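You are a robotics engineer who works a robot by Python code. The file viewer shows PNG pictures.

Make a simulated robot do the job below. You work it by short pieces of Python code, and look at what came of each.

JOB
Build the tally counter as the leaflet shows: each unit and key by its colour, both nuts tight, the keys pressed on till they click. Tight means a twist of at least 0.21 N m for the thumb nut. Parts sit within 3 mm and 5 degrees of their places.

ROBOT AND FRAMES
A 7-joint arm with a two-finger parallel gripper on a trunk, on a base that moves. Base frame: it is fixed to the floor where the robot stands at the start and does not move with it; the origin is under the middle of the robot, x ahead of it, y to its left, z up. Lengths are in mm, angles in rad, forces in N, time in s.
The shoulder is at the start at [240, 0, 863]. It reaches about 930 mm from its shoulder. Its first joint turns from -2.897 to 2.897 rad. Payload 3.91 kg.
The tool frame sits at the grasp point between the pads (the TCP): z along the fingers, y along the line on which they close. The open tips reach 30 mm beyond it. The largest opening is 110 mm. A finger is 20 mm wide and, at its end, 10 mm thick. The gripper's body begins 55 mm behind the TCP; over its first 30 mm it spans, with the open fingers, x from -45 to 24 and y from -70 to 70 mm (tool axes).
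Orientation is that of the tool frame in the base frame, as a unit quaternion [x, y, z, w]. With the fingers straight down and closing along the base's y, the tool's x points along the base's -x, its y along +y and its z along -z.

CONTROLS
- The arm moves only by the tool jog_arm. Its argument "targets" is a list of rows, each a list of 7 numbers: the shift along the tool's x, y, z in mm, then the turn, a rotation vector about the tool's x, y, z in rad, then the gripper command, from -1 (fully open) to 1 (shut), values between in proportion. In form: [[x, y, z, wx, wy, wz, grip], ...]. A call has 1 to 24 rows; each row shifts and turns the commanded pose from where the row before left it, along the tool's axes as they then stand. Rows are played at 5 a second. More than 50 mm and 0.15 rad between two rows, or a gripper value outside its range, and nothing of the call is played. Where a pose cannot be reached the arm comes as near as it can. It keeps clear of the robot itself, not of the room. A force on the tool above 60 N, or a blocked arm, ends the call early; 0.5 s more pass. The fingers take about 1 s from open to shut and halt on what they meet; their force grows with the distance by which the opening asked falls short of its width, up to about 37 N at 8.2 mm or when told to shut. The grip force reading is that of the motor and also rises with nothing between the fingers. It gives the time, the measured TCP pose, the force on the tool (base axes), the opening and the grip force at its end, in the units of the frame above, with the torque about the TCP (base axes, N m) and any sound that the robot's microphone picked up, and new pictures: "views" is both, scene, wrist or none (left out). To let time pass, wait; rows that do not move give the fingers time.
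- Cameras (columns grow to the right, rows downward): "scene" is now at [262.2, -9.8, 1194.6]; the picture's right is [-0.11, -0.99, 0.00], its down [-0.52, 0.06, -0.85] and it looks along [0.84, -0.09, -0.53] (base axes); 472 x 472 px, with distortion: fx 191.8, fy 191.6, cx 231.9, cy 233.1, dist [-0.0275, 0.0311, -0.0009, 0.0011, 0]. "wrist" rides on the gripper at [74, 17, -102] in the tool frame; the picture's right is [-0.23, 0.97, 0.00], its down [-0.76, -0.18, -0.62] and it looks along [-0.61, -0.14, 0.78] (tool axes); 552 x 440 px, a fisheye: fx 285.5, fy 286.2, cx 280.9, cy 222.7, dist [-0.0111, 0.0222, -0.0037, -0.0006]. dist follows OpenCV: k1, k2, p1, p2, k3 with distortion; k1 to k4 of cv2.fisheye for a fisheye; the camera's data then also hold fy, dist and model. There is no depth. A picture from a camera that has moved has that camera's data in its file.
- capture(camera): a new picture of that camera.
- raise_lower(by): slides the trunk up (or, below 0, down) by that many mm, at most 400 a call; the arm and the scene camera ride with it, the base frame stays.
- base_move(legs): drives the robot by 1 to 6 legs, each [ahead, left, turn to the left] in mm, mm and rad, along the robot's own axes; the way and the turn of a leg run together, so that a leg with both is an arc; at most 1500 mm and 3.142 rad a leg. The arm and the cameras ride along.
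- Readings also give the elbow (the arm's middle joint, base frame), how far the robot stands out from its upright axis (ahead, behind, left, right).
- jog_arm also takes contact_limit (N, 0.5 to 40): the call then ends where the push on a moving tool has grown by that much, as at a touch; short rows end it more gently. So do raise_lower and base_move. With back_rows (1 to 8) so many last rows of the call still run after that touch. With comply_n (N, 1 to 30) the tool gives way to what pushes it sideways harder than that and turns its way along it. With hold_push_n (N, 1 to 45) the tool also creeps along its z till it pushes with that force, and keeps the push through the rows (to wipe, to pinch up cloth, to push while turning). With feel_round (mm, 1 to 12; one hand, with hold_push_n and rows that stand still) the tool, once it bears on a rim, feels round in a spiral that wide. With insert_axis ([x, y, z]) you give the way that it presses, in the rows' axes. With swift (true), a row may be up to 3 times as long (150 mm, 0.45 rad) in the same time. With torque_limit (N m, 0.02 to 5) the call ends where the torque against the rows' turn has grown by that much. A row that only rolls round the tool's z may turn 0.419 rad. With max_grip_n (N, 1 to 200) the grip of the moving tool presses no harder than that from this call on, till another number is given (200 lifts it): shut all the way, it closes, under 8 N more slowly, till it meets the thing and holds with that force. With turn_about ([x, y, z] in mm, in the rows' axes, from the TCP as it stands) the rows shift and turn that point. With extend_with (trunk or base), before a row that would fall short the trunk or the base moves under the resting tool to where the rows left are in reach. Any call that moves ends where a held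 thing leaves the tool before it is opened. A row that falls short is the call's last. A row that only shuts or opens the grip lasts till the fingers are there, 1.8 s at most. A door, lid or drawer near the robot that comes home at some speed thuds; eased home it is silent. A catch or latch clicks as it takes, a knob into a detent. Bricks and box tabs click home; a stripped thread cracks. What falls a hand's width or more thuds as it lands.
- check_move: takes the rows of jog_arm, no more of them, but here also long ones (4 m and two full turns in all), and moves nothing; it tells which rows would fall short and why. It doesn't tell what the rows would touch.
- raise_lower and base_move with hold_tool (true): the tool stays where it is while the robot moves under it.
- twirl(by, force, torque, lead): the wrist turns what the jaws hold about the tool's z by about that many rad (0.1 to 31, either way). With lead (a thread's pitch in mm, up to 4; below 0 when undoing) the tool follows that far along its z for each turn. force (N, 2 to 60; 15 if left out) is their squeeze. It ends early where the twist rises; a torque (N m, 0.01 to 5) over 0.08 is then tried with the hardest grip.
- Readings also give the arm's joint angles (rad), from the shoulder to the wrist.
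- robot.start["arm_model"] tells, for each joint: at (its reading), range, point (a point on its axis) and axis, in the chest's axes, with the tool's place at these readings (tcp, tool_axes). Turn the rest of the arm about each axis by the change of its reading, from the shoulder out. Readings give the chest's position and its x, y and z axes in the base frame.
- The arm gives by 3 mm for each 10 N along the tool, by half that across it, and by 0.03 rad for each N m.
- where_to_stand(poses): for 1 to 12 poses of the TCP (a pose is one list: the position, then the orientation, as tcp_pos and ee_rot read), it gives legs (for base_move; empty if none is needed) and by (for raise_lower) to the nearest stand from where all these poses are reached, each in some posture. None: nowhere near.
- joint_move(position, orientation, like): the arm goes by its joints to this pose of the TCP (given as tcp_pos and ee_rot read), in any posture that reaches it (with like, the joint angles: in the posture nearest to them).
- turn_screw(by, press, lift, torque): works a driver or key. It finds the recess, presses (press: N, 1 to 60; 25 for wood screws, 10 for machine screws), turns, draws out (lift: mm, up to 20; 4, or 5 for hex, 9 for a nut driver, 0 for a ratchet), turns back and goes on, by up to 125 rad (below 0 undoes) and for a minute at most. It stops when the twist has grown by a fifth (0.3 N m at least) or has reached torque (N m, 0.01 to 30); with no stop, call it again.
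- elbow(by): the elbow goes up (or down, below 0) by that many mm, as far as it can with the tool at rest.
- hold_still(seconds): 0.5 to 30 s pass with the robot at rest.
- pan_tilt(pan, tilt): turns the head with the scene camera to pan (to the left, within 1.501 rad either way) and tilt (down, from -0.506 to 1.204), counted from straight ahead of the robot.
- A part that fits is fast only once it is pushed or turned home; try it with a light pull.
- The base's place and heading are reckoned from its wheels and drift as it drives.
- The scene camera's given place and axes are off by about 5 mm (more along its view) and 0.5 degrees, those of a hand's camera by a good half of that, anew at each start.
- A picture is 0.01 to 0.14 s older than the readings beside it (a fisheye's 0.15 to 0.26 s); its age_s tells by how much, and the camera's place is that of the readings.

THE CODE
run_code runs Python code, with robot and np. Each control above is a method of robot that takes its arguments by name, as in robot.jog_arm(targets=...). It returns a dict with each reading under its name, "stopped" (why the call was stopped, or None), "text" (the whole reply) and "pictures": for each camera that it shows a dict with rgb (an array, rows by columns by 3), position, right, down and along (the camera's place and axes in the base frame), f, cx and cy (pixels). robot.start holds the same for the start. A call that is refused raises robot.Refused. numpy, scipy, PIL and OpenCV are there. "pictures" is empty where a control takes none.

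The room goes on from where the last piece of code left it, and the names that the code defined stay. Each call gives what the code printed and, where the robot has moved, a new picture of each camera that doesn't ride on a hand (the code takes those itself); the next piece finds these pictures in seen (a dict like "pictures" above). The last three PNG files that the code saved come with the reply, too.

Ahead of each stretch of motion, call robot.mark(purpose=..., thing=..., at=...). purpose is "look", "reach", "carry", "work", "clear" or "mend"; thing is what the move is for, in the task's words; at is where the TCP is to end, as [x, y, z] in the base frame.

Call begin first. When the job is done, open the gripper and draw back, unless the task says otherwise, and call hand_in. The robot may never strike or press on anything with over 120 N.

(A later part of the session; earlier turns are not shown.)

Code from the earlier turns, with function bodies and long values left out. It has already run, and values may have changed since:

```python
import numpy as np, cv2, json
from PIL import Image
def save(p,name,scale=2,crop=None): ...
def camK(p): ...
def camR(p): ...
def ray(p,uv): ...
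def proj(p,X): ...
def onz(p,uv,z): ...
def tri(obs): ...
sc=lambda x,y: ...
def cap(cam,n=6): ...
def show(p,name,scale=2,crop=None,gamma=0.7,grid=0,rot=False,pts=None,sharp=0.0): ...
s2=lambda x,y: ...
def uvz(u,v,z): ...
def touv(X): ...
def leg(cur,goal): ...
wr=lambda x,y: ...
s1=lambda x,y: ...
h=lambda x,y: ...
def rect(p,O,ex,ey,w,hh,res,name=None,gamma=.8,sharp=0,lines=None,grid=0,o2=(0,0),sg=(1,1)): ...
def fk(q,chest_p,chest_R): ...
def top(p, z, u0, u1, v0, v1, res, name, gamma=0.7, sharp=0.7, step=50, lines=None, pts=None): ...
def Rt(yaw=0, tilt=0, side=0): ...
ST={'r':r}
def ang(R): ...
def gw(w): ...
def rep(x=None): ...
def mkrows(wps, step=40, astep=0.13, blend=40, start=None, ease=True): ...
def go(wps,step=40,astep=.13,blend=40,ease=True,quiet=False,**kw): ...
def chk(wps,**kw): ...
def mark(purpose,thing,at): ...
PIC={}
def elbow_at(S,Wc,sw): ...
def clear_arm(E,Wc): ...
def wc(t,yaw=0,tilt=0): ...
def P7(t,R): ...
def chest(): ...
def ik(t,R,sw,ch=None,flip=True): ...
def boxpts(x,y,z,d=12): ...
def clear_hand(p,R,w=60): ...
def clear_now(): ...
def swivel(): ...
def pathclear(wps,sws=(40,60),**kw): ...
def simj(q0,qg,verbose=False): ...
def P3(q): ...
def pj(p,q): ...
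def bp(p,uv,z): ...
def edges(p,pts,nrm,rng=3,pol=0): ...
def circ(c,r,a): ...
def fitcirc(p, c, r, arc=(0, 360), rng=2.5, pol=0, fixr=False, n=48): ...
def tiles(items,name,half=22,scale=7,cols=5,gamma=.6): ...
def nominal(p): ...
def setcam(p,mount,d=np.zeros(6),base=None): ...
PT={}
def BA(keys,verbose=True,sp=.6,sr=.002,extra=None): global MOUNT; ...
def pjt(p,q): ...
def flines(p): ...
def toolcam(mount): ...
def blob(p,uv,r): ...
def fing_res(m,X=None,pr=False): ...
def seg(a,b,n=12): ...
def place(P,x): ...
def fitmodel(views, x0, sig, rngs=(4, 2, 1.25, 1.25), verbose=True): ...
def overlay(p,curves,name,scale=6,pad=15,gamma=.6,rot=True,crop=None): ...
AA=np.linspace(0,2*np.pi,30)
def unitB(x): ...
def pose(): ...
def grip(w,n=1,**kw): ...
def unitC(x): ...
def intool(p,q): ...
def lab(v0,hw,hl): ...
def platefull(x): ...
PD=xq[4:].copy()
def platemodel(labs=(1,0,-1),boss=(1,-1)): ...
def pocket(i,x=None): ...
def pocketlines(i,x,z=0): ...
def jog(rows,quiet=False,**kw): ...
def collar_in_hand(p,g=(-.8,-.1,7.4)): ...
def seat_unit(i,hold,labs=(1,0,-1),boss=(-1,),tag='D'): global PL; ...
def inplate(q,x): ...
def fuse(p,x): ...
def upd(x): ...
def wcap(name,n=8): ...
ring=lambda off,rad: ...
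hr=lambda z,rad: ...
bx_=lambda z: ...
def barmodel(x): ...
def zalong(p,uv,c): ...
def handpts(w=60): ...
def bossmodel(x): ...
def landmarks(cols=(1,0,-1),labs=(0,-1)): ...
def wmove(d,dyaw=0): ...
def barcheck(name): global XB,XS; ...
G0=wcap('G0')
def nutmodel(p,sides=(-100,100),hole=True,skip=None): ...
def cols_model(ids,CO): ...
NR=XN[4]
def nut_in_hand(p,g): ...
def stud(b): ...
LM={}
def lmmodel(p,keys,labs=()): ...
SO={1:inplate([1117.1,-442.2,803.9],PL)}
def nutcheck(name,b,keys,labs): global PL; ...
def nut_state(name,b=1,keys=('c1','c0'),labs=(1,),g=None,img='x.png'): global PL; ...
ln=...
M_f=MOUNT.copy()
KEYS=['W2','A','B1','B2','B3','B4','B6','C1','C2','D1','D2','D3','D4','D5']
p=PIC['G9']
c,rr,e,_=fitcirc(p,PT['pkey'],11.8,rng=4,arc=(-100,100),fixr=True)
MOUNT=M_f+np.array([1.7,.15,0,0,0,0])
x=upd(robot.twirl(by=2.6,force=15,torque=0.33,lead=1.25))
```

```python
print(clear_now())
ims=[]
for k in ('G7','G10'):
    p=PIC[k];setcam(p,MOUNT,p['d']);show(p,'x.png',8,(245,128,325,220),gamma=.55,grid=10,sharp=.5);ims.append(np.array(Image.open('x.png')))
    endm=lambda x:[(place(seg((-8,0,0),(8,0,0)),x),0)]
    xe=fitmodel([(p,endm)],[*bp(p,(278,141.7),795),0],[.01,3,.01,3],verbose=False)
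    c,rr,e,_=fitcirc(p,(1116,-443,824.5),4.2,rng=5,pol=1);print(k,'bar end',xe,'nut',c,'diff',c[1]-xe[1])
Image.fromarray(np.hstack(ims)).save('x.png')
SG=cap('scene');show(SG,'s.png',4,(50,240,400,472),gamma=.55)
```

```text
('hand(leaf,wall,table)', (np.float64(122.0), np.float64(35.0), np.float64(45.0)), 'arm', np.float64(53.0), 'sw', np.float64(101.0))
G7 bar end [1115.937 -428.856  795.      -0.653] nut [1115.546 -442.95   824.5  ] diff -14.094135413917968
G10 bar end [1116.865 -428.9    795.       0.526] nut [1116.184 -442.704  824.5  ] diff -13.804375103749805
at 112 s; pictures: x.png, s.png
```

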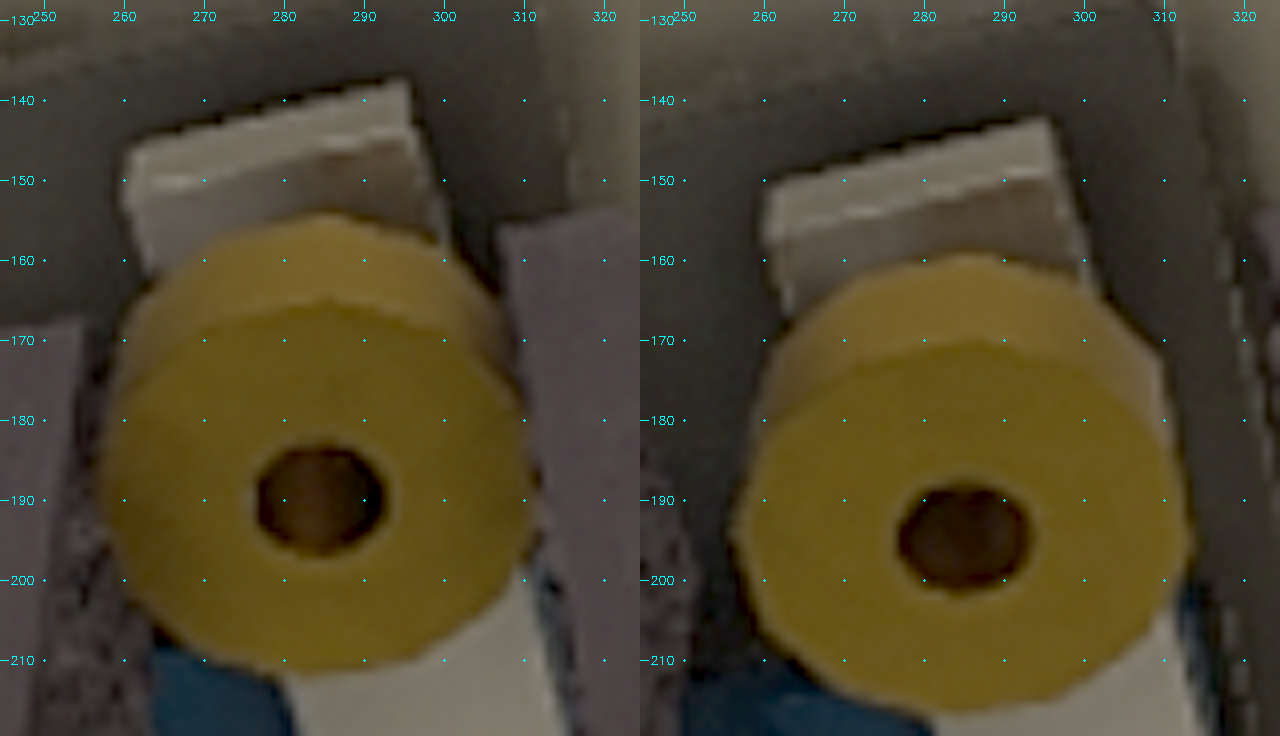

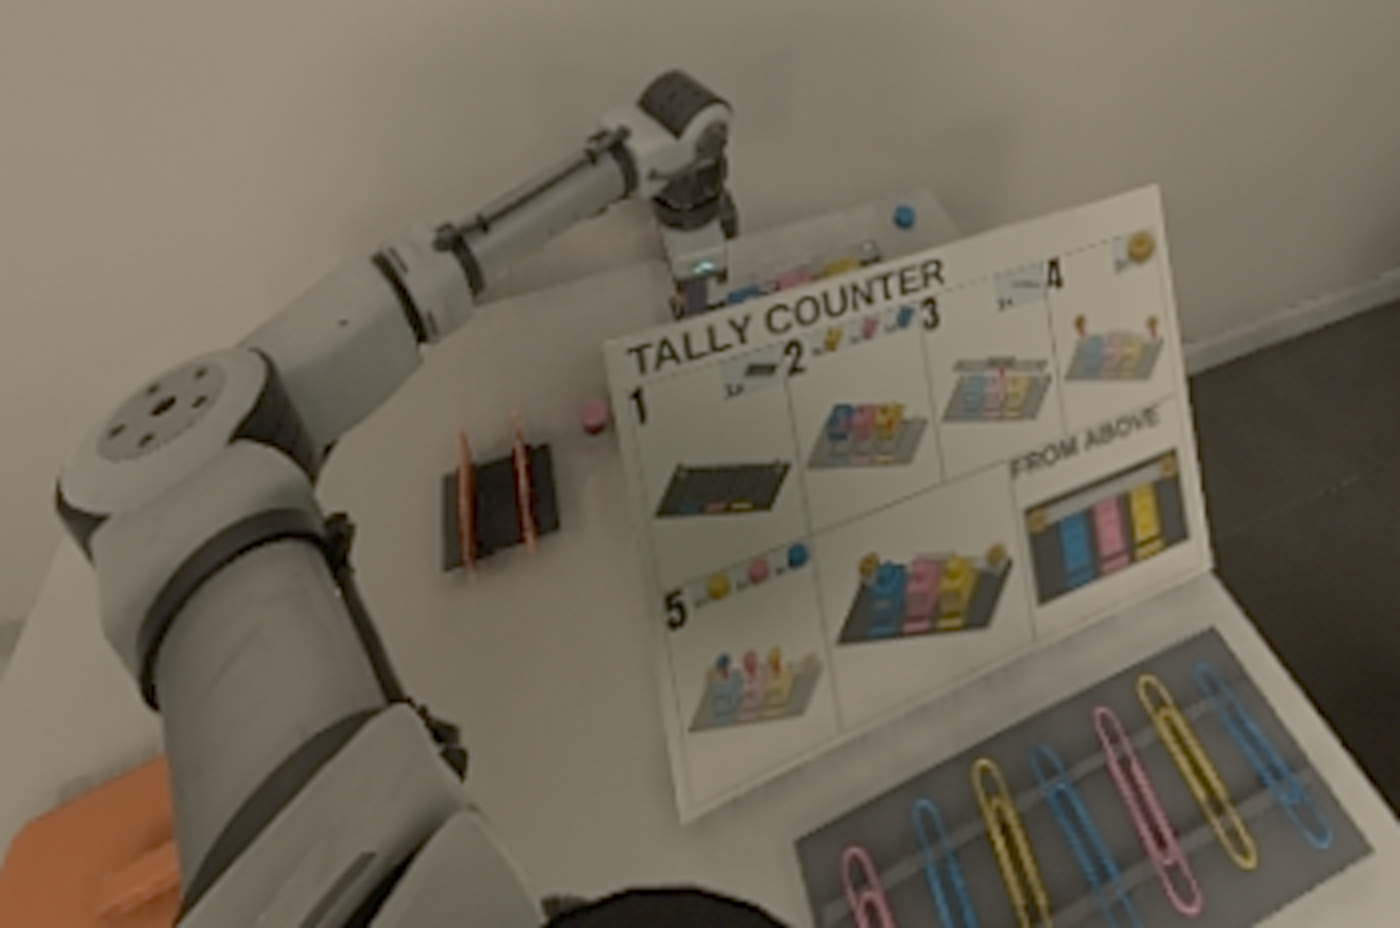

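```python
x=upd(robot.elbow(by=170));print(clear_now())
def stroke(y0=88,y1=-92,shift=(0,0,0),fg=14,lim=.13,n=10):
    y=ang(pose()[1])[0];a=np.radians(y0-y);k=int(np.ceil(abs(a)/.41));go_=gw(36)
    rows=[]
    if ST['r']['gripper_width']<31: rows.append([0,0,0,0,0,0,go_])
    if np.any(shift): rows.append([*shift,0,0,-.12,go_]);a-=.12
    rows+=[[0,0,0,0,0,-a/k,go_]]*k+[[0,0,0,0,0,0,1.]]
    x=jog(rows,quiet=True,max_grip_n=fg)
    if x['stopped']: rep(x);return x
    f0=touv(x['wrist_force']).round(1);w0=x['gripper_width'];b=np.radians(y0-y1)
    x=jog([[0,0,1.25*b/6.283,0,0,.12,1.]]+[[0,0,0,0,0,(b-.12)/n,1.]]*n,quiet=True,torque_limit=lim)
    print('t',x['time_s'],'grip',w0,f0,'->',touv(pose()[0]).round(1),ang(pose()[1]).round(1),'w',x['gripper_width'],x['grasp_force'],'F',touv(x['wrist_force']).round(1),'T',touv(x['wrist_torque']).round(2),'elbow',round(x['elbow'][2]),'clear',clear_now()[3],x['stopped'],[l for l in x['text'].split('\n') if 'sound' in l or 'heard' in l])
    return x
x=stroke(shift=(.3,-.3,0))
if not x['stopped'] and clear_now()[3]>45: x=stroke()
o=nut_state('G11',keys=())
```

```text
('hand(leaf,wall,table)', (np.float64(122.0), np.float64(35.0), np.float64(44.0)), 'arm', np.float64(84.0), 'sw', np.float64(61.0))
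t 119.5 grip 26.8 [-0.6 -0.5  0.2] -> [1116.7 -443.2  839.4] [-91.9   0.2  -0.1] w 26.8 11.3 F [-0.3 -2.7 -0.1] T [ 0.04 -0.01  0.07] elbow 1184 clear 80.0 None []
t 126.3 grip 26.8 [ 0.1 -0.3 -0.5] -> [1116.3 -443.6  838.7] [-92.3   0.4  -0.2] w 26.8 10.9 F [-0.6 -3.6 -0.1] T [-0.01 -0.02  0.03] elbow 1188 clear 80.0 None []
nut [1115.9 -443.1  823.3   -2.6] in tool [ 0.63 -0.35 15.38]
at 126 s; pictures: scene, x.png
```

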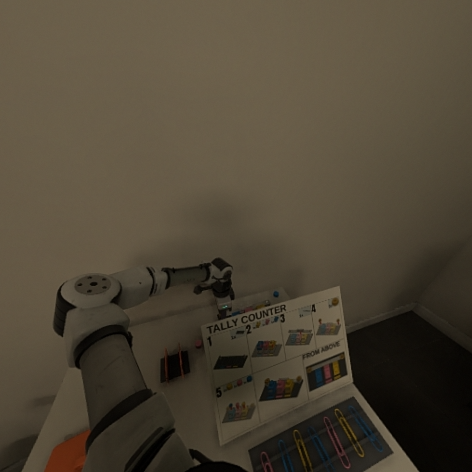

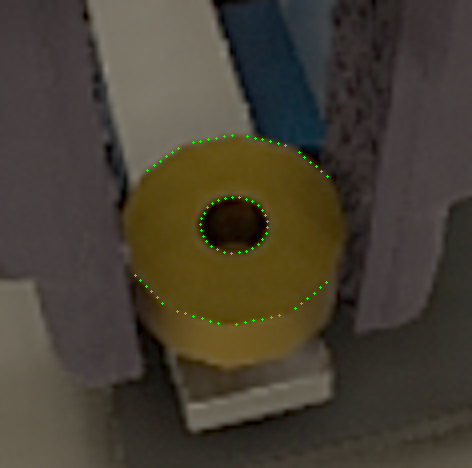

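```python
def nut_h(k,su=1116,sv=-443):
    p=PIC[k];endm=lambda x:[(place(seg((-8,0,0),(8,0,0)),x),0)]
    xe=fitmodel([(p,endm)],[su,sv+14.2,795,0],[.01,3,.01,3],verbose=False)
    c,rr,e,_=fitcirc(p,(su,sv+1,824.5),4.2,rng=5,pol=1);print(k,'diff',round(c[1]-xe[1],2))
nut_h('G11')
x=stroke(shift=(-.5,0,0))
for i in range(3):
    if x['stopped'] or clear_now()[3]<45 or abs(x['wrist_torque'][2])>.12: break
    x=stroke()
o=nut_state('G12',keys=());nut_h('G12');rep()
```

```text
G11 diff -13.09
t 133.3 grip 26.8 [ 0.7  0.5 -0.3] -> [1115.8 -443.3  838. ] [-91.9   0.    0. ] w 26.8 10.9 F [ 0.2  0.9 -0.5] T [ 0.03  0.08 -0.02] elbow 1181 clear 78.0 None []
t 140.3 grip 26.8 [-0.2 -0.2 -0.1] -> [1117.1 -443.1  837.4] [-91.8  -0.1   0. ] w 26.8 11.3 F [-0.2  0.5  0.4] T [-0.05  0.01  0.04] elbow 1185 clear 80.0 None []
t 147.5 grip 26.8 [-0.2  0.4  0.6] -> [1116.9 -443.1  835.8] [-92.2   0.1   0. ] w 26.8 10.7 F [-0.8 -0.3 -0.2] T [-0.05  0.01  0.02] elbow 1188 clear 79.0 None []
t 155.0 grip 26.8 [0.5 0.4 0.5] -> [1116.3 -443.1  837.2] [-91.9   0.2   0.1] w 26.8 11.3 F [ 0.5 -0.5  0.6] T [-0.01 -0.05 -0.01] elbow 1182 clear 78.0 None []
nut [1116.  -442.9  821.3   -1.4] in tool [ 0.3  -0.32 15.95]
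G12 diff -11.41
t 155.0 uvz [1116.3 -443.1  837.2] ang [-91.9   0.2   0.1] w 26.8 gf 11.3 F [ 0.5 -0.5  0.6] T [-0.01 -0.05 -0.01] stop None
   q [-0.737, 1.712, 1.965, 1.735, -1.655, -1.157, 0.449] elbow [ 951. -153. 1182.] sh [ 625. -308. 1146.]
   > joints allow a turn about the tool's z of: [2.443, -3.491]
at 155 s; pictures: scene, x.png
```

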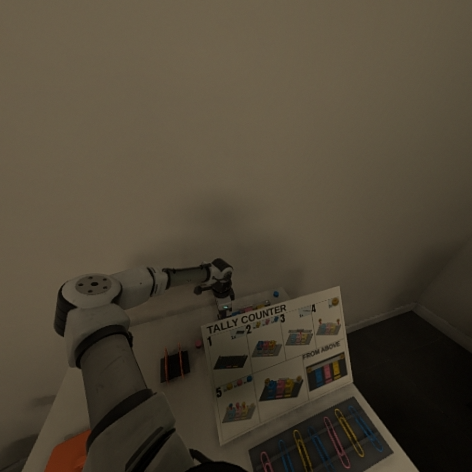

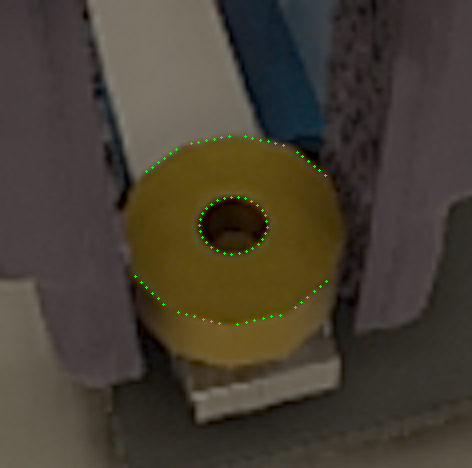

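```python
for i in range(4):
    x=stroke(shift=(0,0,-.5))
    if x['stopped'] or clear_now()[3]<45 or abs(x['wrist_torque'][2])>.12: break
o=nut_state('G13',keys=());rep()
if not x['stopped']: nut_h('G13')
```

```text
t 160.2 grip 26.8 [0.5 0.1 0.4] -> [1117.1 -440.8  836.2] [69.6  0.5 -0.1] w 26.8 11.2 F [0.5 5.1 0.4] T [ 0.07 -0.06  0.03] elbow 1216 clear 83.0 stopped in row 4: the torque grew by the amount asked; the commanded pose is now the measured one []
nut [1116.5 -443.2  819.6   11.7] in tool [ 2.67 -0.28 16.63]
t 160.2 uvz [1117.1 -440.8  836.2] ang [69.6  0.5 -0.1] w 26.8 gf 11.2 F [0.5 5.1 0.4] T [ 0.07 -0.06  0.03] stop stopped in row 4: the torque grew by the amount asked; the commanded pose is now the measured one
   q [-0.686, 1.813, 2.075, 1.735, -1.749, -1.051, -2.356] elbow [ 953. -172. 1216.] sh [ 625. -308. 1146.]
   > joints allow a turn about the tool's z of: [5.236, -0.873]
   > stopped in row 4: the torque grew by the amount asked; the commanded pose is now the measured one
at 160 s; pictures: scene, x.png
```

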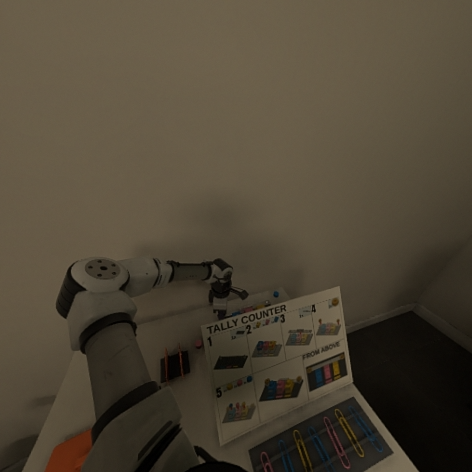

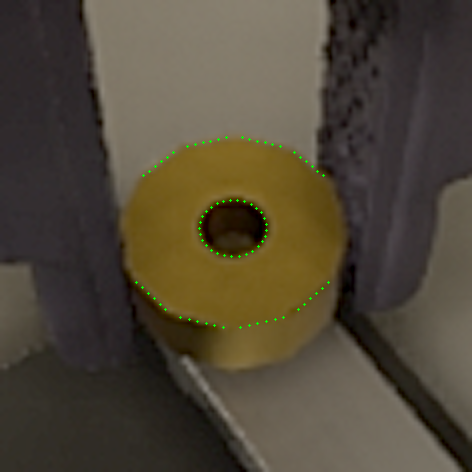

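```python
x=grip(36,n=2);o=nut_state('G14',keys=(),g=(.3,-.3,16.5))
assert np.abs(o[:2]).max()<3.5
x=jog([[o[0]-.3,o[1]+.3,0,0,0,0,gw(36)],[0,0,0,0,0,0,1.]],max_grip_n=200)
x=jog([[0,0,0,0,0,.02]]*3+[[0,0,0]]*2)
```

```text
t 161.4 uvz [1116.7 -441.2  837.1] ang [69.3  0.5 -0.1] w 35.5 gf 0.1 F [-0.  -0.1  0.4] T [-0.02  0.04  0.03] stop None
   q [-0.686, 1.813, 2.073, 1.735, -1.749, -1.051, -2.353] elbow [ 953. -172. 1216.] sh [ 625. -308. 1146.]
   > mean force: [-0.28, 1.02, -0.03]
   > joints allow a turn about the tool's z of: [5.236, -0.873]
nut [1116.7 -442.2  819.9    9.6] in tool [ 1.04 -0.34 17.21]
t 162.1 uvz [1117.1 -441.1  835.4] ang [70.3  0.2 -0.1] w 26.5 gf 36.6 F [1.  3.3 0.5] T [0.03 0.01 0.19] stop None
   q [-0.688, 1.81, 2.073, 1.733, -1.751, -1.049, -2.365] elbow [ 951. -171. 1214.] sh [ 626. -308. 1146.]
   > joints allow a turn about the tool's z of: [5.236, -0.873]
t 163.2 uvz [1117.5 -441.1  835.3] ang [68.6  0.6 -0.2] w 26.9 gf 37.2 F [3.7 2.2 0.4] T [ 0.14 -0.1   0.92] stop None
   q [-0.688, 1.81, 2.072, 1.735, -1.742, -1.052, -2.342] elbow [ 951. -171. 1214.] sh [ 626. -308. 1146.]
   > mean force: [2.44, 3.4, 0.3]
   > joints allow a turn about the tool's z of: [5.236, -0.698]
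at 163 s; pictures: scene, x.png
```

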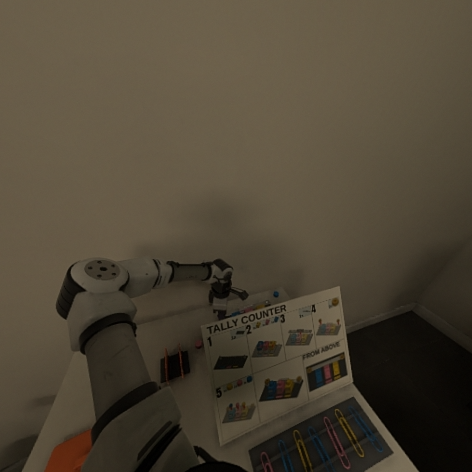

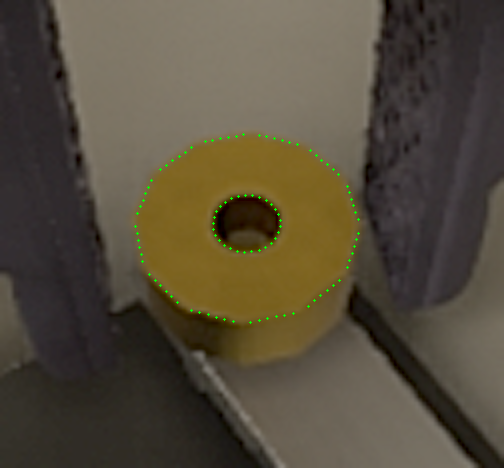

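```python
mark('clear','left thumb nut',(1118,-442,895))
x=grip(38);o=nut_state('G15',keys=(),g=(.3,-.3,16.5))
c,rr,e,_=fitcirc(G0,bp(G0,wr(969,592),792.5),4.2,rng=3,pol=1);print(c,rr);NRp=c-[1.7,0,0]
for yw,tl in [(0,0),(-45,0),(-90,0),(-120,0)]:
    pathclear([((1118,-445,895),Rt(50)),((1110,-620,895),Rt(yw*.6)),((NRp[0],NRp[1],860),Rt(yw)),((NRp[0],NRp[1],810),Rt(yw,tl))],sws=(45,55,65,75),blend=20)
_=top(G0,792.5,NRp[0]-25,NRp[0]+25,NRp[1]-25,NRp[1]+25,.08,'t1.png',step=10,gamma=.6)
```

```text
t 164.4 uvz [1117.1 -440.9  835. ] ang [68.6  0.7 -0.2] w 37.7 gf 0.1 F [ 0.2 -0.4 -0.2] T [ 0.02 -0.04 -0.04] stop None
   q [-0.688, 1.808, 2.072, 1.735, -1.74, -1.054, -2.344] elbow [ 951. -171. 1214.] sh [ 625. -308. 1146.]
   > mean force: [0.18, 0.27, 0.27]
   > joints allow a turn about the tool's z of: [5.236, -0.698]
nut [1116.9 -442.6  818.9    9. ] in tool [ 1.77 -0.36 16.09]
[1065.328 -711.471  792.5  ] 4.034097487101775
rows 15 hand min (leaf,wall,table) [43. 19. 15.] arm {45: 44, 55: 44, 65: 40, 75: 27} d range 514 610
rows 18 hand min (leaf,wall,table) [66. 19. 15.] arm {45: 44, 55: 44, 65: 40, 75: 27} d range 514 610
rows 24 hand min (leaf,wall,table) [67. 19. 15.] arm {45: 44, 55: 44, 65: 40, 75: 27} d range 514 610
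rows 28 hand min (leaf,wall,table) [68. 19. 15.] arm {45: 44, 55: 44, 65: 40, 75: 27} d range 514 610
at 164 s; pictures: scene, x.png, t1.png
```

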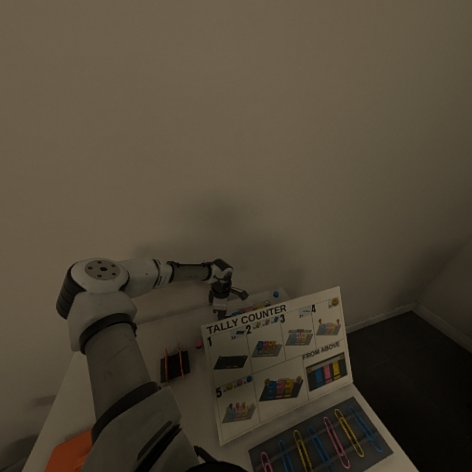

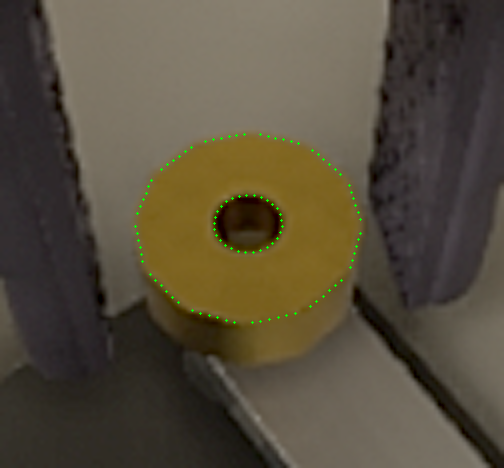

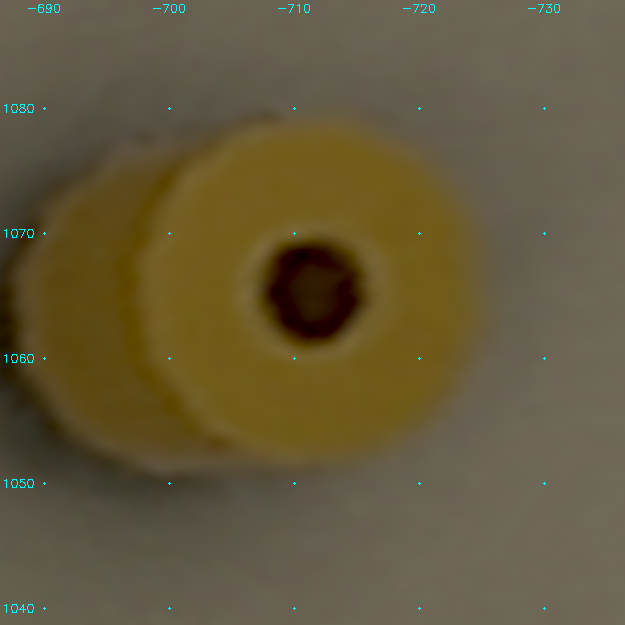

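```python
def go(wps,step=40,astep=.13,blend=40,ease=True,quiet=False,settle=1,**kw):
    rows,path=mkrows(wps,step,astep,blend,ease=ease);rows+=[[0,0,0,0,0,0,rows[-1][6]]]*settle
    k=int(np.ceil(len(rows)/24));m=int(np.ceil(len(rows)/k))
    for i in range(0,len(rows),m):
        x=upd(robot.jog_arm(targets=rows[i:i+m],**kw));ST['g']=rows[min(i+m,len(rows))-1][6]
        if x['stopped']: break
    if not quiet or x['stopped']: rep(x)
    return x
mark('reach','right thumb nut',(NRp[0],NRp[1],810))
x=go([((1117,-441.5,895),Rt(62),42),((1112,-640,895),Rt(10),44),((NRp[0]+5,NRp[1],868),Rt(0),44),((NRp[0],NRp[1],840),Rt(0),44)],blend=18);print(clear_now())
H1=wcap('H1');show(H1,'w0.png',2,gamma=.7,rot=True,sharp=.5)
c,rr,e,_=fitcirc(H1,NRp,4.2,rng=6,pol=1,fixr=True);print(c,rr,e,intool(H1,c))
for y0 in (-10,0,10): XN=fitmodel([(H1,nutmodel(H1,(-180,180)))],[*c,y0,NR,4.2],[3,3,5,10,.001,1])
_=top(H1,c[2],c[0]-25,c[0]+25,c[1]-25,c[1]+25,.06,'t1.png',step=10,gamma=.6)
```

```text
t 167.5 uvz [1052.4 -710.4  844.1] ang [-2.1 -0.4 -0.6] w 44.5 gf 0.1 F [-0.5 -0.2 -0.1] T [ 0.    0.   -0.07] stop None
   q [-0.115, 1.656, 1.93, 1.412, -1.728, -1.222, -1.419] elbow [ 981. -371. 1164.] sh [ 625. -308. 1146.]
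   > joints allow a turn about the tool's z of: [4.363, -1.571]
('hand(leaf,wall,table)', (np.float64(39.0), np.float64(102.0), np.float64(49.0)), 'arm', np.float64(47.0), 'sw', np.float64(71.0))
[1063.534 -709.395  792.5  ] 4.2 0.050468648915857284 [-11.379   1.984  51.47 ]
fit [1061.92 -709.13  795.44  -14.67   13.7     4.11] sd [0.36 0.09 0.64 1.72 0.   0.07] med px 0.19
fit [1062.41 -709.21  794.59    5.53   13.7     4.13] sd [0.27 0.07 0.49 1.43 0.   0.07] med px 0.08
fit [1062.41 -709.21  794.6     5.78   13.7     4.13] sd [0.27 0.07 0.49 1.43 0.   0.07] med px 0.08
at 168 s; pictures: scene, w0.png, t1.png
```

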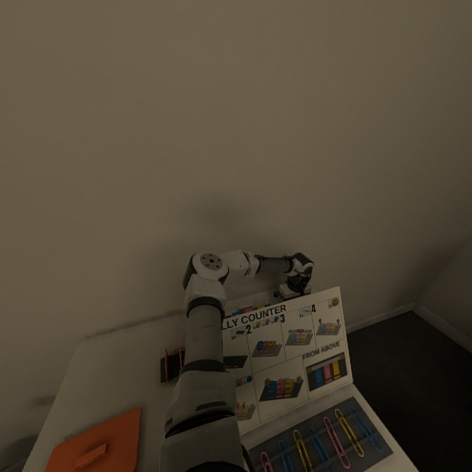

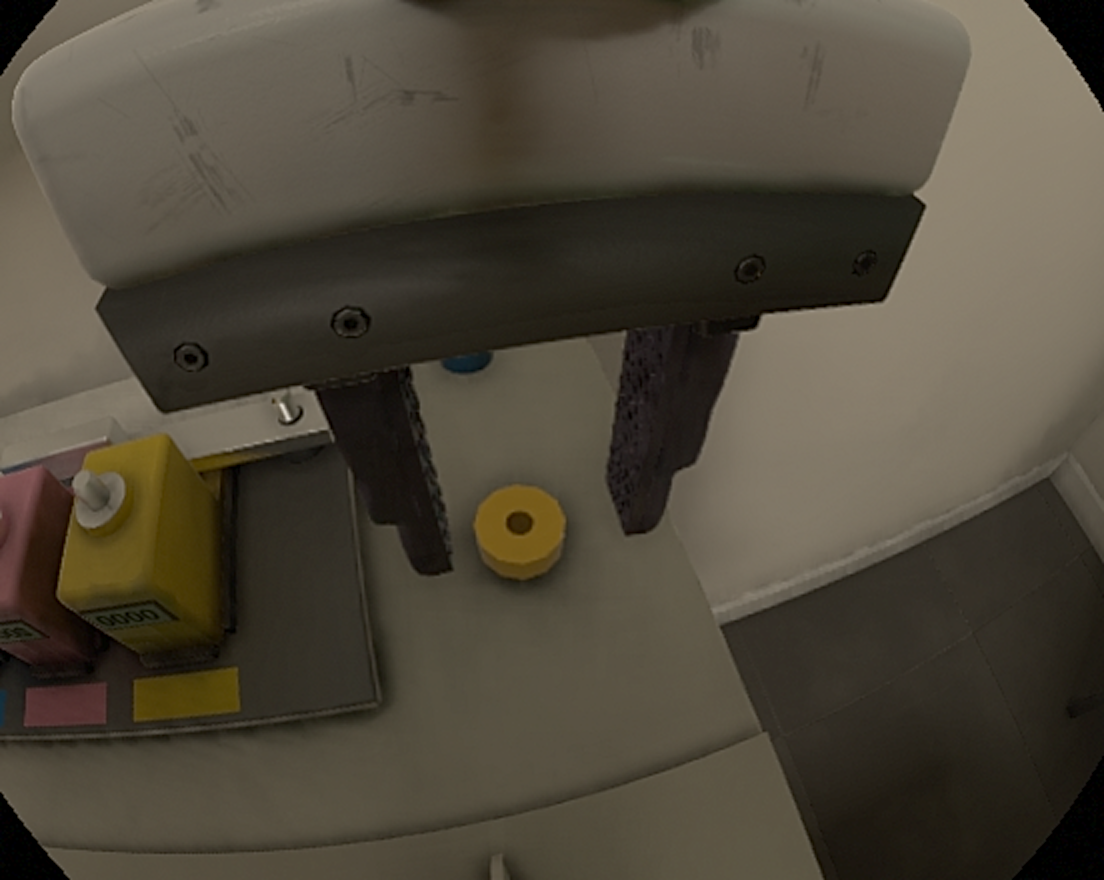

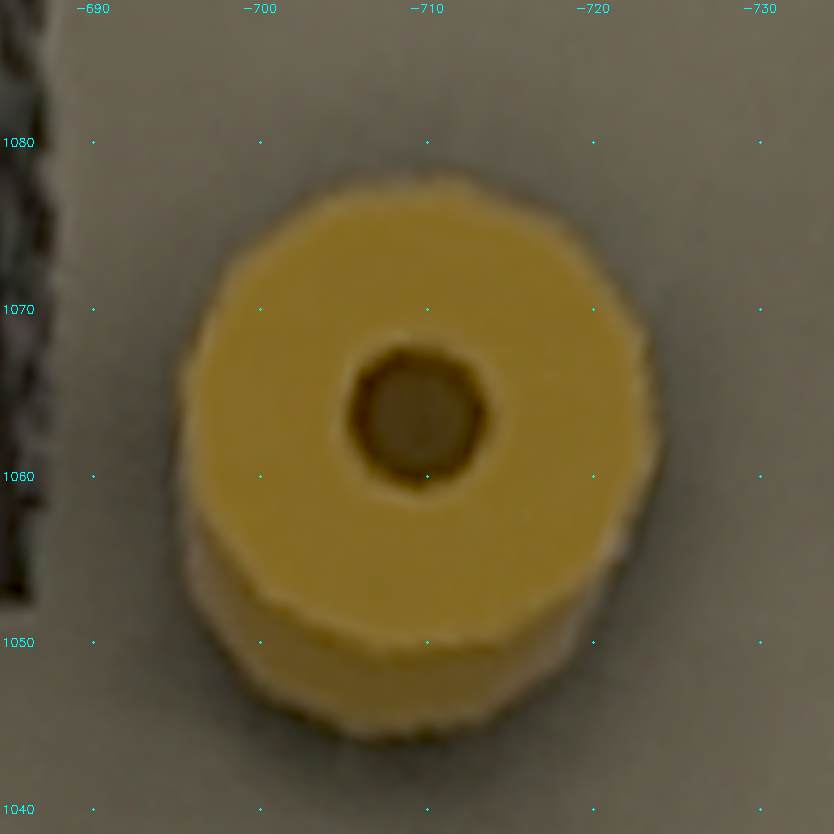

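```python
x=go([((1062.6,-709.2,830),Rt(5.7),42),((1062.6,-709.2,811),Rt(5.7),40)],step=14,blend=6);print(clear_now())
o=nut_state('H2',keys=(),g=(0,0,17))
assert np.abs(o[:2]).max()<4 and 14<o[2]<20
x=jog([[o[0]-.3,o[1]+.3,0],[0,0,0,0,0,0,1.]] if np.hypot(o[0]-.3,o[1]+.3)>.5 else [[0,0,0,0,0,0,1.]])
H3=wcap('H3');XN,NH,fn=nut_in_hand(H3,[.3,-.3,o[2]]);_=overlay(H3,fn(XN),'x.png',6,pad=25)
```

```text
t 168.9 uvz [1063.1 -709.5  810. ] ang [ 5.5 -0.2  0. ] w 41.6 gf 0.0 F [ 0.3 -1.4 -0.4] T [-0.01  0.02 -0.01] stop None
   q [-0.086, 1.611, 1.976, 1.34, -1.714, -1.189, -1.517] elbow [ 979. -379. 1146.] sh [ 626. -309. 1145.]
   > joints allow a turn about the tool's z of: [4.538, -1.571]
('hand(leaf,wall,table)', (np.float64(63.0), np.float64(92.0), np.float64(15.0)), 'arm', np.float64(34.0), 'sw', np.float64(70.0))
nut [1062.7 -709.9  794.4    4.6] in tool [ 0.33 -0.4  15.62]
t 169.8 uvz [1062.6 -710.3  810.3] ang [ 5.4 -0.1  0.2] w 26.2 gf 37.0 F [-0.3  0.1 -0.9] T [ 0.01  0.06 -0.03] stop None
   q [-0.084, 1.611, 1.974, 1.34, -1.712, -1.192, -1.517] elbow [ 979. -379. 1146.] sh [ 626. -309. 1145.]
   > mean force: [-0.18, -0.09, 0.16]
   > joints allow a turn about the tool's z of: [4.538, -1.571]
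fit [1062.76 -710.45  793.73    6.2    13.7     4.26] sd [0.28 0.06 0.43 1.55 0.   0.06] med px 0.11
nut in hand [-0.2  -0.21 16.56]
at 170 s; pictures: scene, x.png
```

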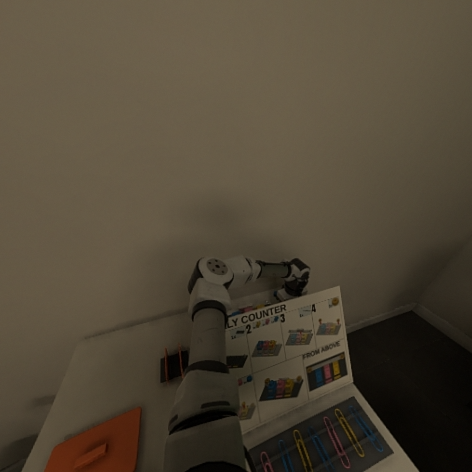

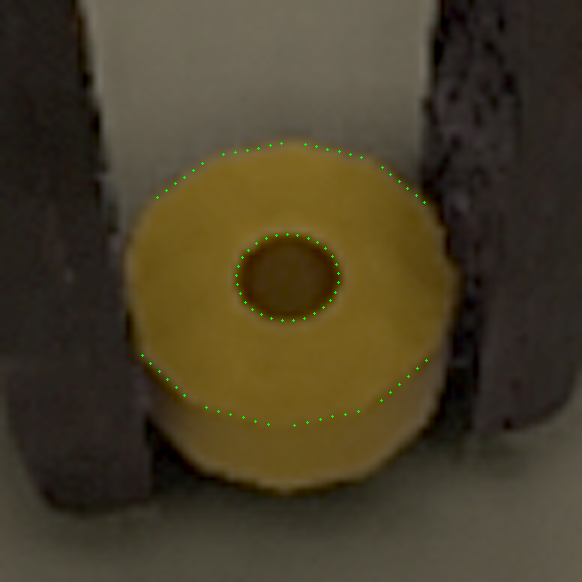

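```python
NH=np.array([0.1,-.25,16.1])
fn=lmmodel(H1,['c-1','h-1'],(0,-1));PL=fitmodel([(H1,fn)],[1028,-542,786.7,1],[4,4,3,3],rngs=(7,5,3,2,1.25));st=stud(-1);print(st)
mark('carry','right thumb nut',(st[0],st[1],846))
x=go([((1066,-706,866),Rt(10)),((st[0],st[1],871),Rt(35)),((st[0],st[1],867),Rt(35))],step=28,blend=18);print(clear_now())
H4=wcap('H4');XN,o,f2=nut_in_hand(H4,NH)
fn=lmmodel(H4,['c-1','c0','h-1'],(0,-1));PL=fitmodel([(H4,fn)],PL,[4,4,3,3],rngs=(5,3,2,1.25))
im=overlay(H4,fn(PL)+[circ(stud(-1)+[0,0,9],3.9,AA)]+f2(XN),'x.png',4.5,pad=15)
c,rr,e,_=fitcirc(H4,stud(-1),4.65,rng=2,arc=(80,280),pol=1,fixr=True);print('hole',c,'stud',stud(-1),'nut',touv(H4['T']+H4['TR']@NH),XN[:3])
_=overlay(H4,[circ(stud(-1),3.9,AA),circ(stud(-1)+[0,0,9],3.9,AA)],'x2.png',12,pad=20)
```

```text
fit [1027.36 -540.86  787.84    0.15] sd [0.13 0.18 0.24 0.09] med px 0.39
[1118.224 -639.29   804.144]
t 171.7 uvz [1117.5 -638.1  866.8] ang [35.1 -0.1 -0. ] w 26.2 gf 36.7 F [-0.7 -1.  -0.4] T [-0.01 -0.02  0.05] stop None
   q [-0.258, 1.721, 1.953, 1.398, -1.798, -1.225, -1.887] elbow [ 986. -323. 1187.] sh [ 626. -308. 1144.]
   > joints allow a turn about the tool's z of: [4.887, -1.222]
('hand(leaf,wall,table)', (np.float64(87.0), np.float64(22.0), np.float64(72.0)), 'arm', np.float64(83.0), 'sw', np.float64(67.0))
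fit [1117.77 -638.21  850.09   33.78   13.7     4.27] sd [0.26 0.13 0.44 1.57 0.   0.06] med px 0.15
nut in hand [-0.17 -0.22 16.75]
fit [1026.49 -543.31  787.39    0.71] sd [0.06 0.13 0.18 0.07] med px 0.22
hole [1116.981 -640.157  803.693] stud [1118.316 -640.845  803.693] nut [1117.57  -638.384  850.738] [1117.773 -638.209  850.088]
at 172 s; pictures: scene, x.png, x2.png
```

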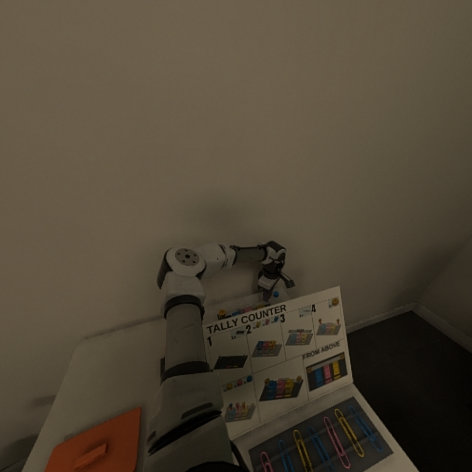

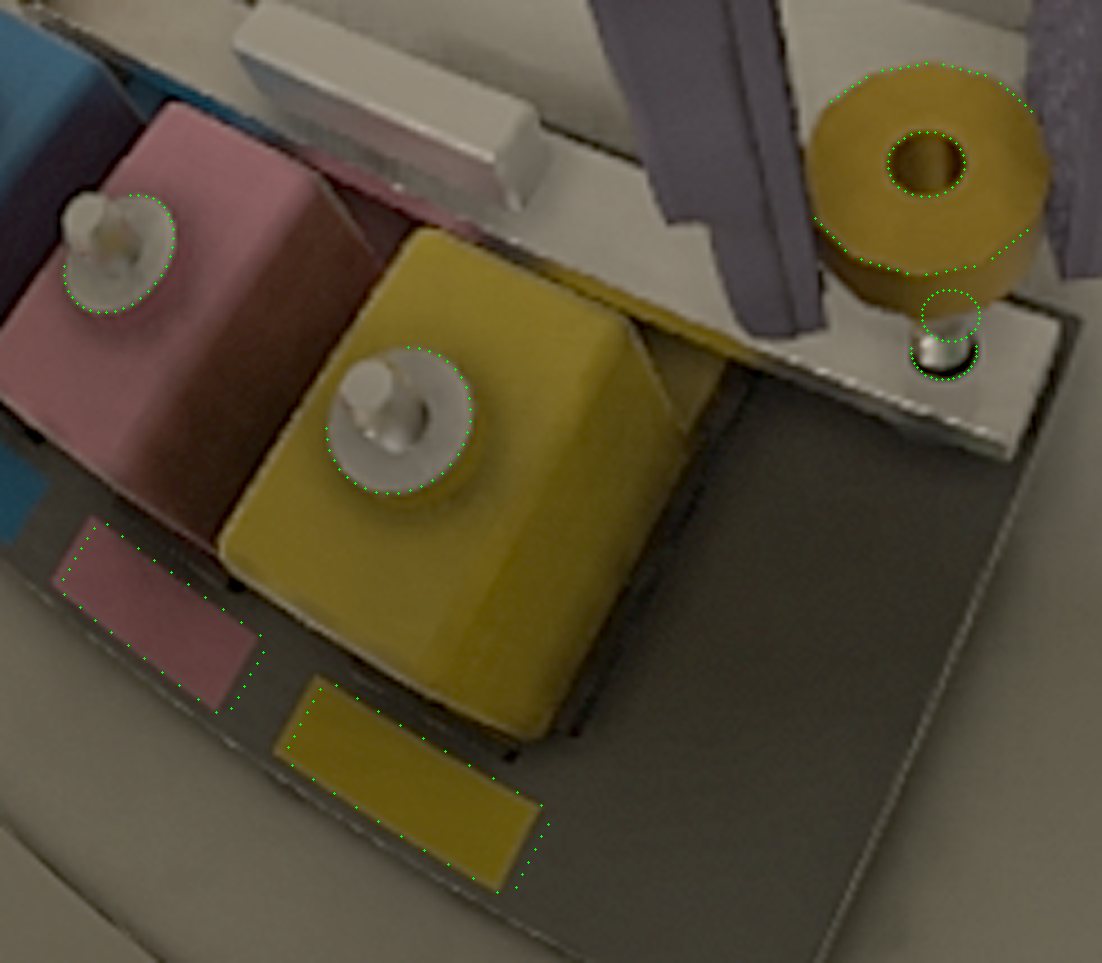

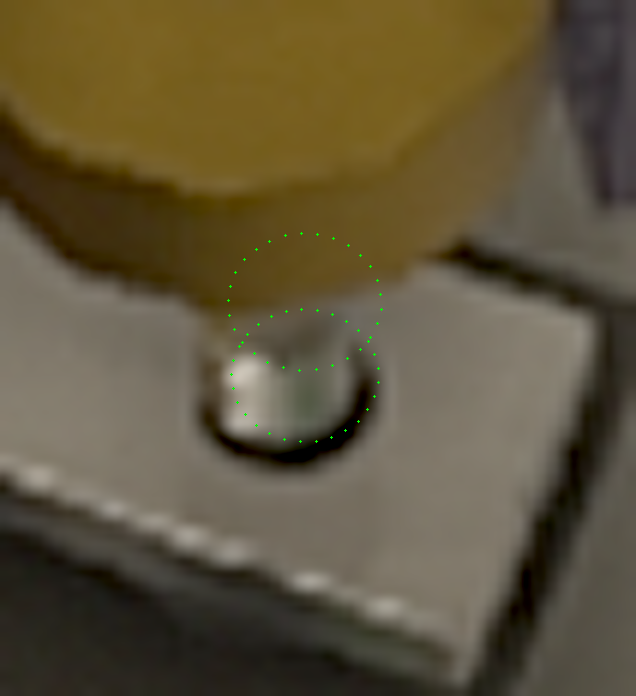

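```python
def edgemodel(labs,side):
    def fn(x):
        C=[c for i in labs for c in lab(i*PD[0],PD[1],PD[2])]
        return [(place(c,x),0) for c in C]
    return fn
for k,labs in [('H1',(0,-1)),('H4',(1,0,-1))]:
    p=PIC[k];xx=fitmodel([(p,edgemodel(labs,-1))],[1027,-541,787,.7],[4,4,3,3],rngs=(6,4,2,1.25,1.25))
    for i in (1,0,-1):
        if k=='H1' and i>=0: continue
        c,rr,e,_=fitcirc(p,place([40,i*PD[0]-1,53],xx)[0],9,rng=3,arc=(50,310));print(k,i,inplate(c,xx),round(rr,2),round(e,2))
    c,rr,e,_=fitcirc(p,place([90,-99,16.3],xx)[0],4.65,rng=3,arc=(80,280),pol=1,fixr=True);print('hole',inplate(c,xx),c)
PL=xx;print(stud(-1))
_=overlay(H4,[circ(stud(-1),3.9,AA),circ(stud(-1)+[0,0,9],3.9,AA)],'x2.png',12,pad=20)
ln=[place(np.array([[-9.5,115.5,0],[108.5,115.5,0],[108.5,-114.5,0],[-9.5,-114.5,0],[-9.5,115.5,0]]),PL)]+[c for i in (1,0,-1) for c in pocketlines(i,PL)]
_=top(H4,PL[2],1005,1150,-675,-415,.18,'t1.png',step=10,gamma=.45,lines=ln)
```

```text
fit [1027.24 -540.17  787.37    0.75] sd [0.17 0.33 0.45 0.12] med px 0.17
H1 -1 [ 39.438 -53.766  53.   ] 9.0 0.04
hole [ 88.872 -99.956  16.3  ] [1117.408 -638.962  803.67 ]
fit [1026.3  -541.37  787.66    0.77] sd [0.07 0.19 0.3  0.07] med px 0.14
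H4 1 [40.88  48.756 53.   ] 8.99 0.05
H4 0 [40.858 -2.344 53.   ] 8.97 0.04
H4 -1 [ 40.801 -53.346  53.   ] 9.04 0.04
hole [  89.246 -100.035   16.3  ] [1116.88  -640.207  803.96 ]
[1118.215 -638.824  803.96 ]
at 172 s; pictures: x2.png, t1.png
```

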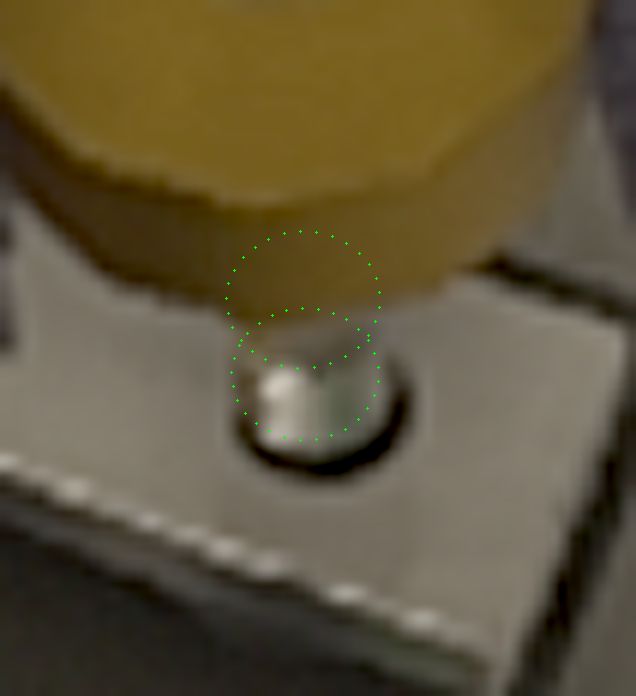

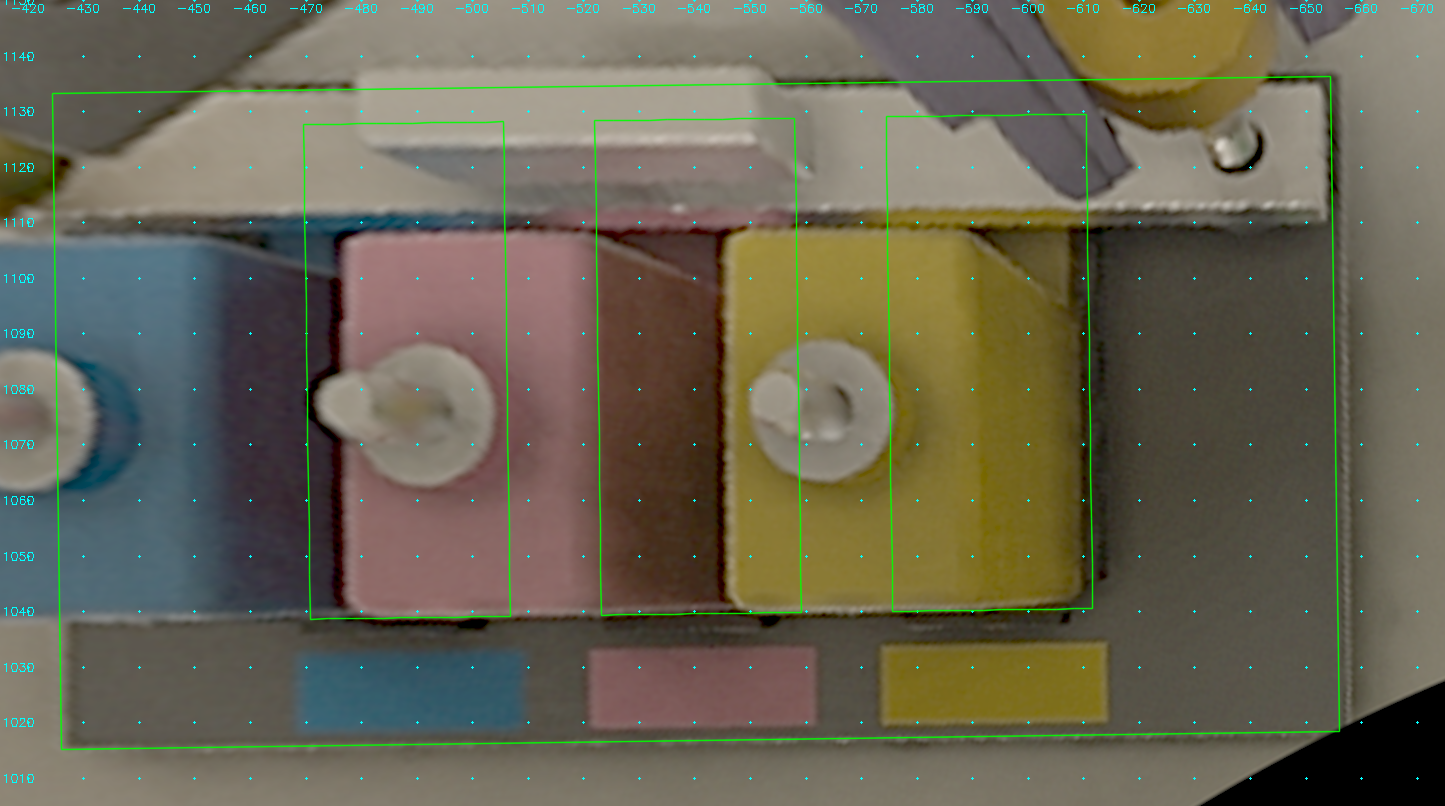

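```python
for i in (1,0,-1):
    c,rr,e,_=fitcirc(H4,place([41,i*PD[0]-.5,51.3],PL)[0],9.1,rng=3,arc=(50,310));LM['c%d'%i]=np.r_[inplate(c,PL),rr];print(LM['c%d'%i])
SO[-1]=inplate([1117.4,-639.6,803.3],PL)
x=jog([wmove([-.2,-1.25,-10]),wmove([0,0,-8]),[0,0,0]])
d=nutcheck('H5',-1,['c-1','c0'],(0,-1))
assert np.abs(d[:2]).max()<1.5
x=jog([wmove([d[0]*.7,d[1]*.7,-1.5])]+[wmove([0,0,-1.2])]*8,contact_limit=4)
d=nutcheck('H6',-1,['c-1','c0'],(0,-1));print(clear_now())
```

```text
[41.164 51.086 51.3    9.109]
[41.141 -0.683 51.3    9.086]
[ 41.085 -52.351  51.3     9.157]
t 172.6 uvz [1118.2 -638.9  847.8] ang [35.  0. -0.] w 26.2 gf 36.7 F [ 0.1  0.2 -1.2] T [0.   0.01 0.  ] stop None
   q [-0.248, 1.688, 1.965, 1.381, -1.772, -1.21, -1.887] elbow [ 987. -326. 1174.] sh [ 626. -308. 1144.]
   > joints allow a turn about the tool's z of: [4.887, -1.222]
fit [1026.86 -541.06  786.66    0.86] sd [0.06 0.13 0.18 0.08] med px 0.11
fit [1118.55 -638.94  830.88   34.84   13.7     4.23] sd [0.25 0.13 0.43 1.55 0.   0.06] med px 0.16
nut in hand [-0.3  -0.23 16.94]
stud foot - nut top [ -0.11   0.05 -29.42] by fit [ -0.44  -0.19 -28.58]
t 174.0 uvz [1118.1 -639.4  846.9] ang [35.   0.  -0.1] w 26.2 gf 37.1 F [-0.1  0.3  0.3] T [-0.04 -0.02  0.  ] stop stopped in row 4: the force on the tool changed by as much as was asked; the commanded pose now lies on the row's line, as far along as the tool got
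   q [-0.248, 1.686, 1.965, 1.381, -1.768, -1.21, -1.888] elbow [ 988. -326. 1173.] sh [ 626. -308. 1144.]
   > joints allow a turn about the tool's z of: [4.887, -1.222]
   > stopped in row 4: the force on the tool changed by as much as was asked; the commanded pose now lies on the row's line, as far along as the tool got
fit [1027.24 -541.41  787.59    0.86] sd [0.06 0.13 0.17 0.08] med px 0.1
fit [1118.54 -639.47  829.99   35.75   13.7     4.2 ] sd [0.26 0.13 0.43 1.58 0.   0.06] med px 0.16
nut in hand [-0.28 -0.25 16.92]
stud foot - nut top [  0.27   0.21 -27.58] by fit [ -0.04  -0.01 -26.77]
('hand(leaf,wall,table)', (np.float64(97.0), np.float64(22.0), np.float64(52.0)), 'arm', np.float64(72.0), 'sw', np.float64(68.0))
at 174 s; pictures: scene, x.png
```

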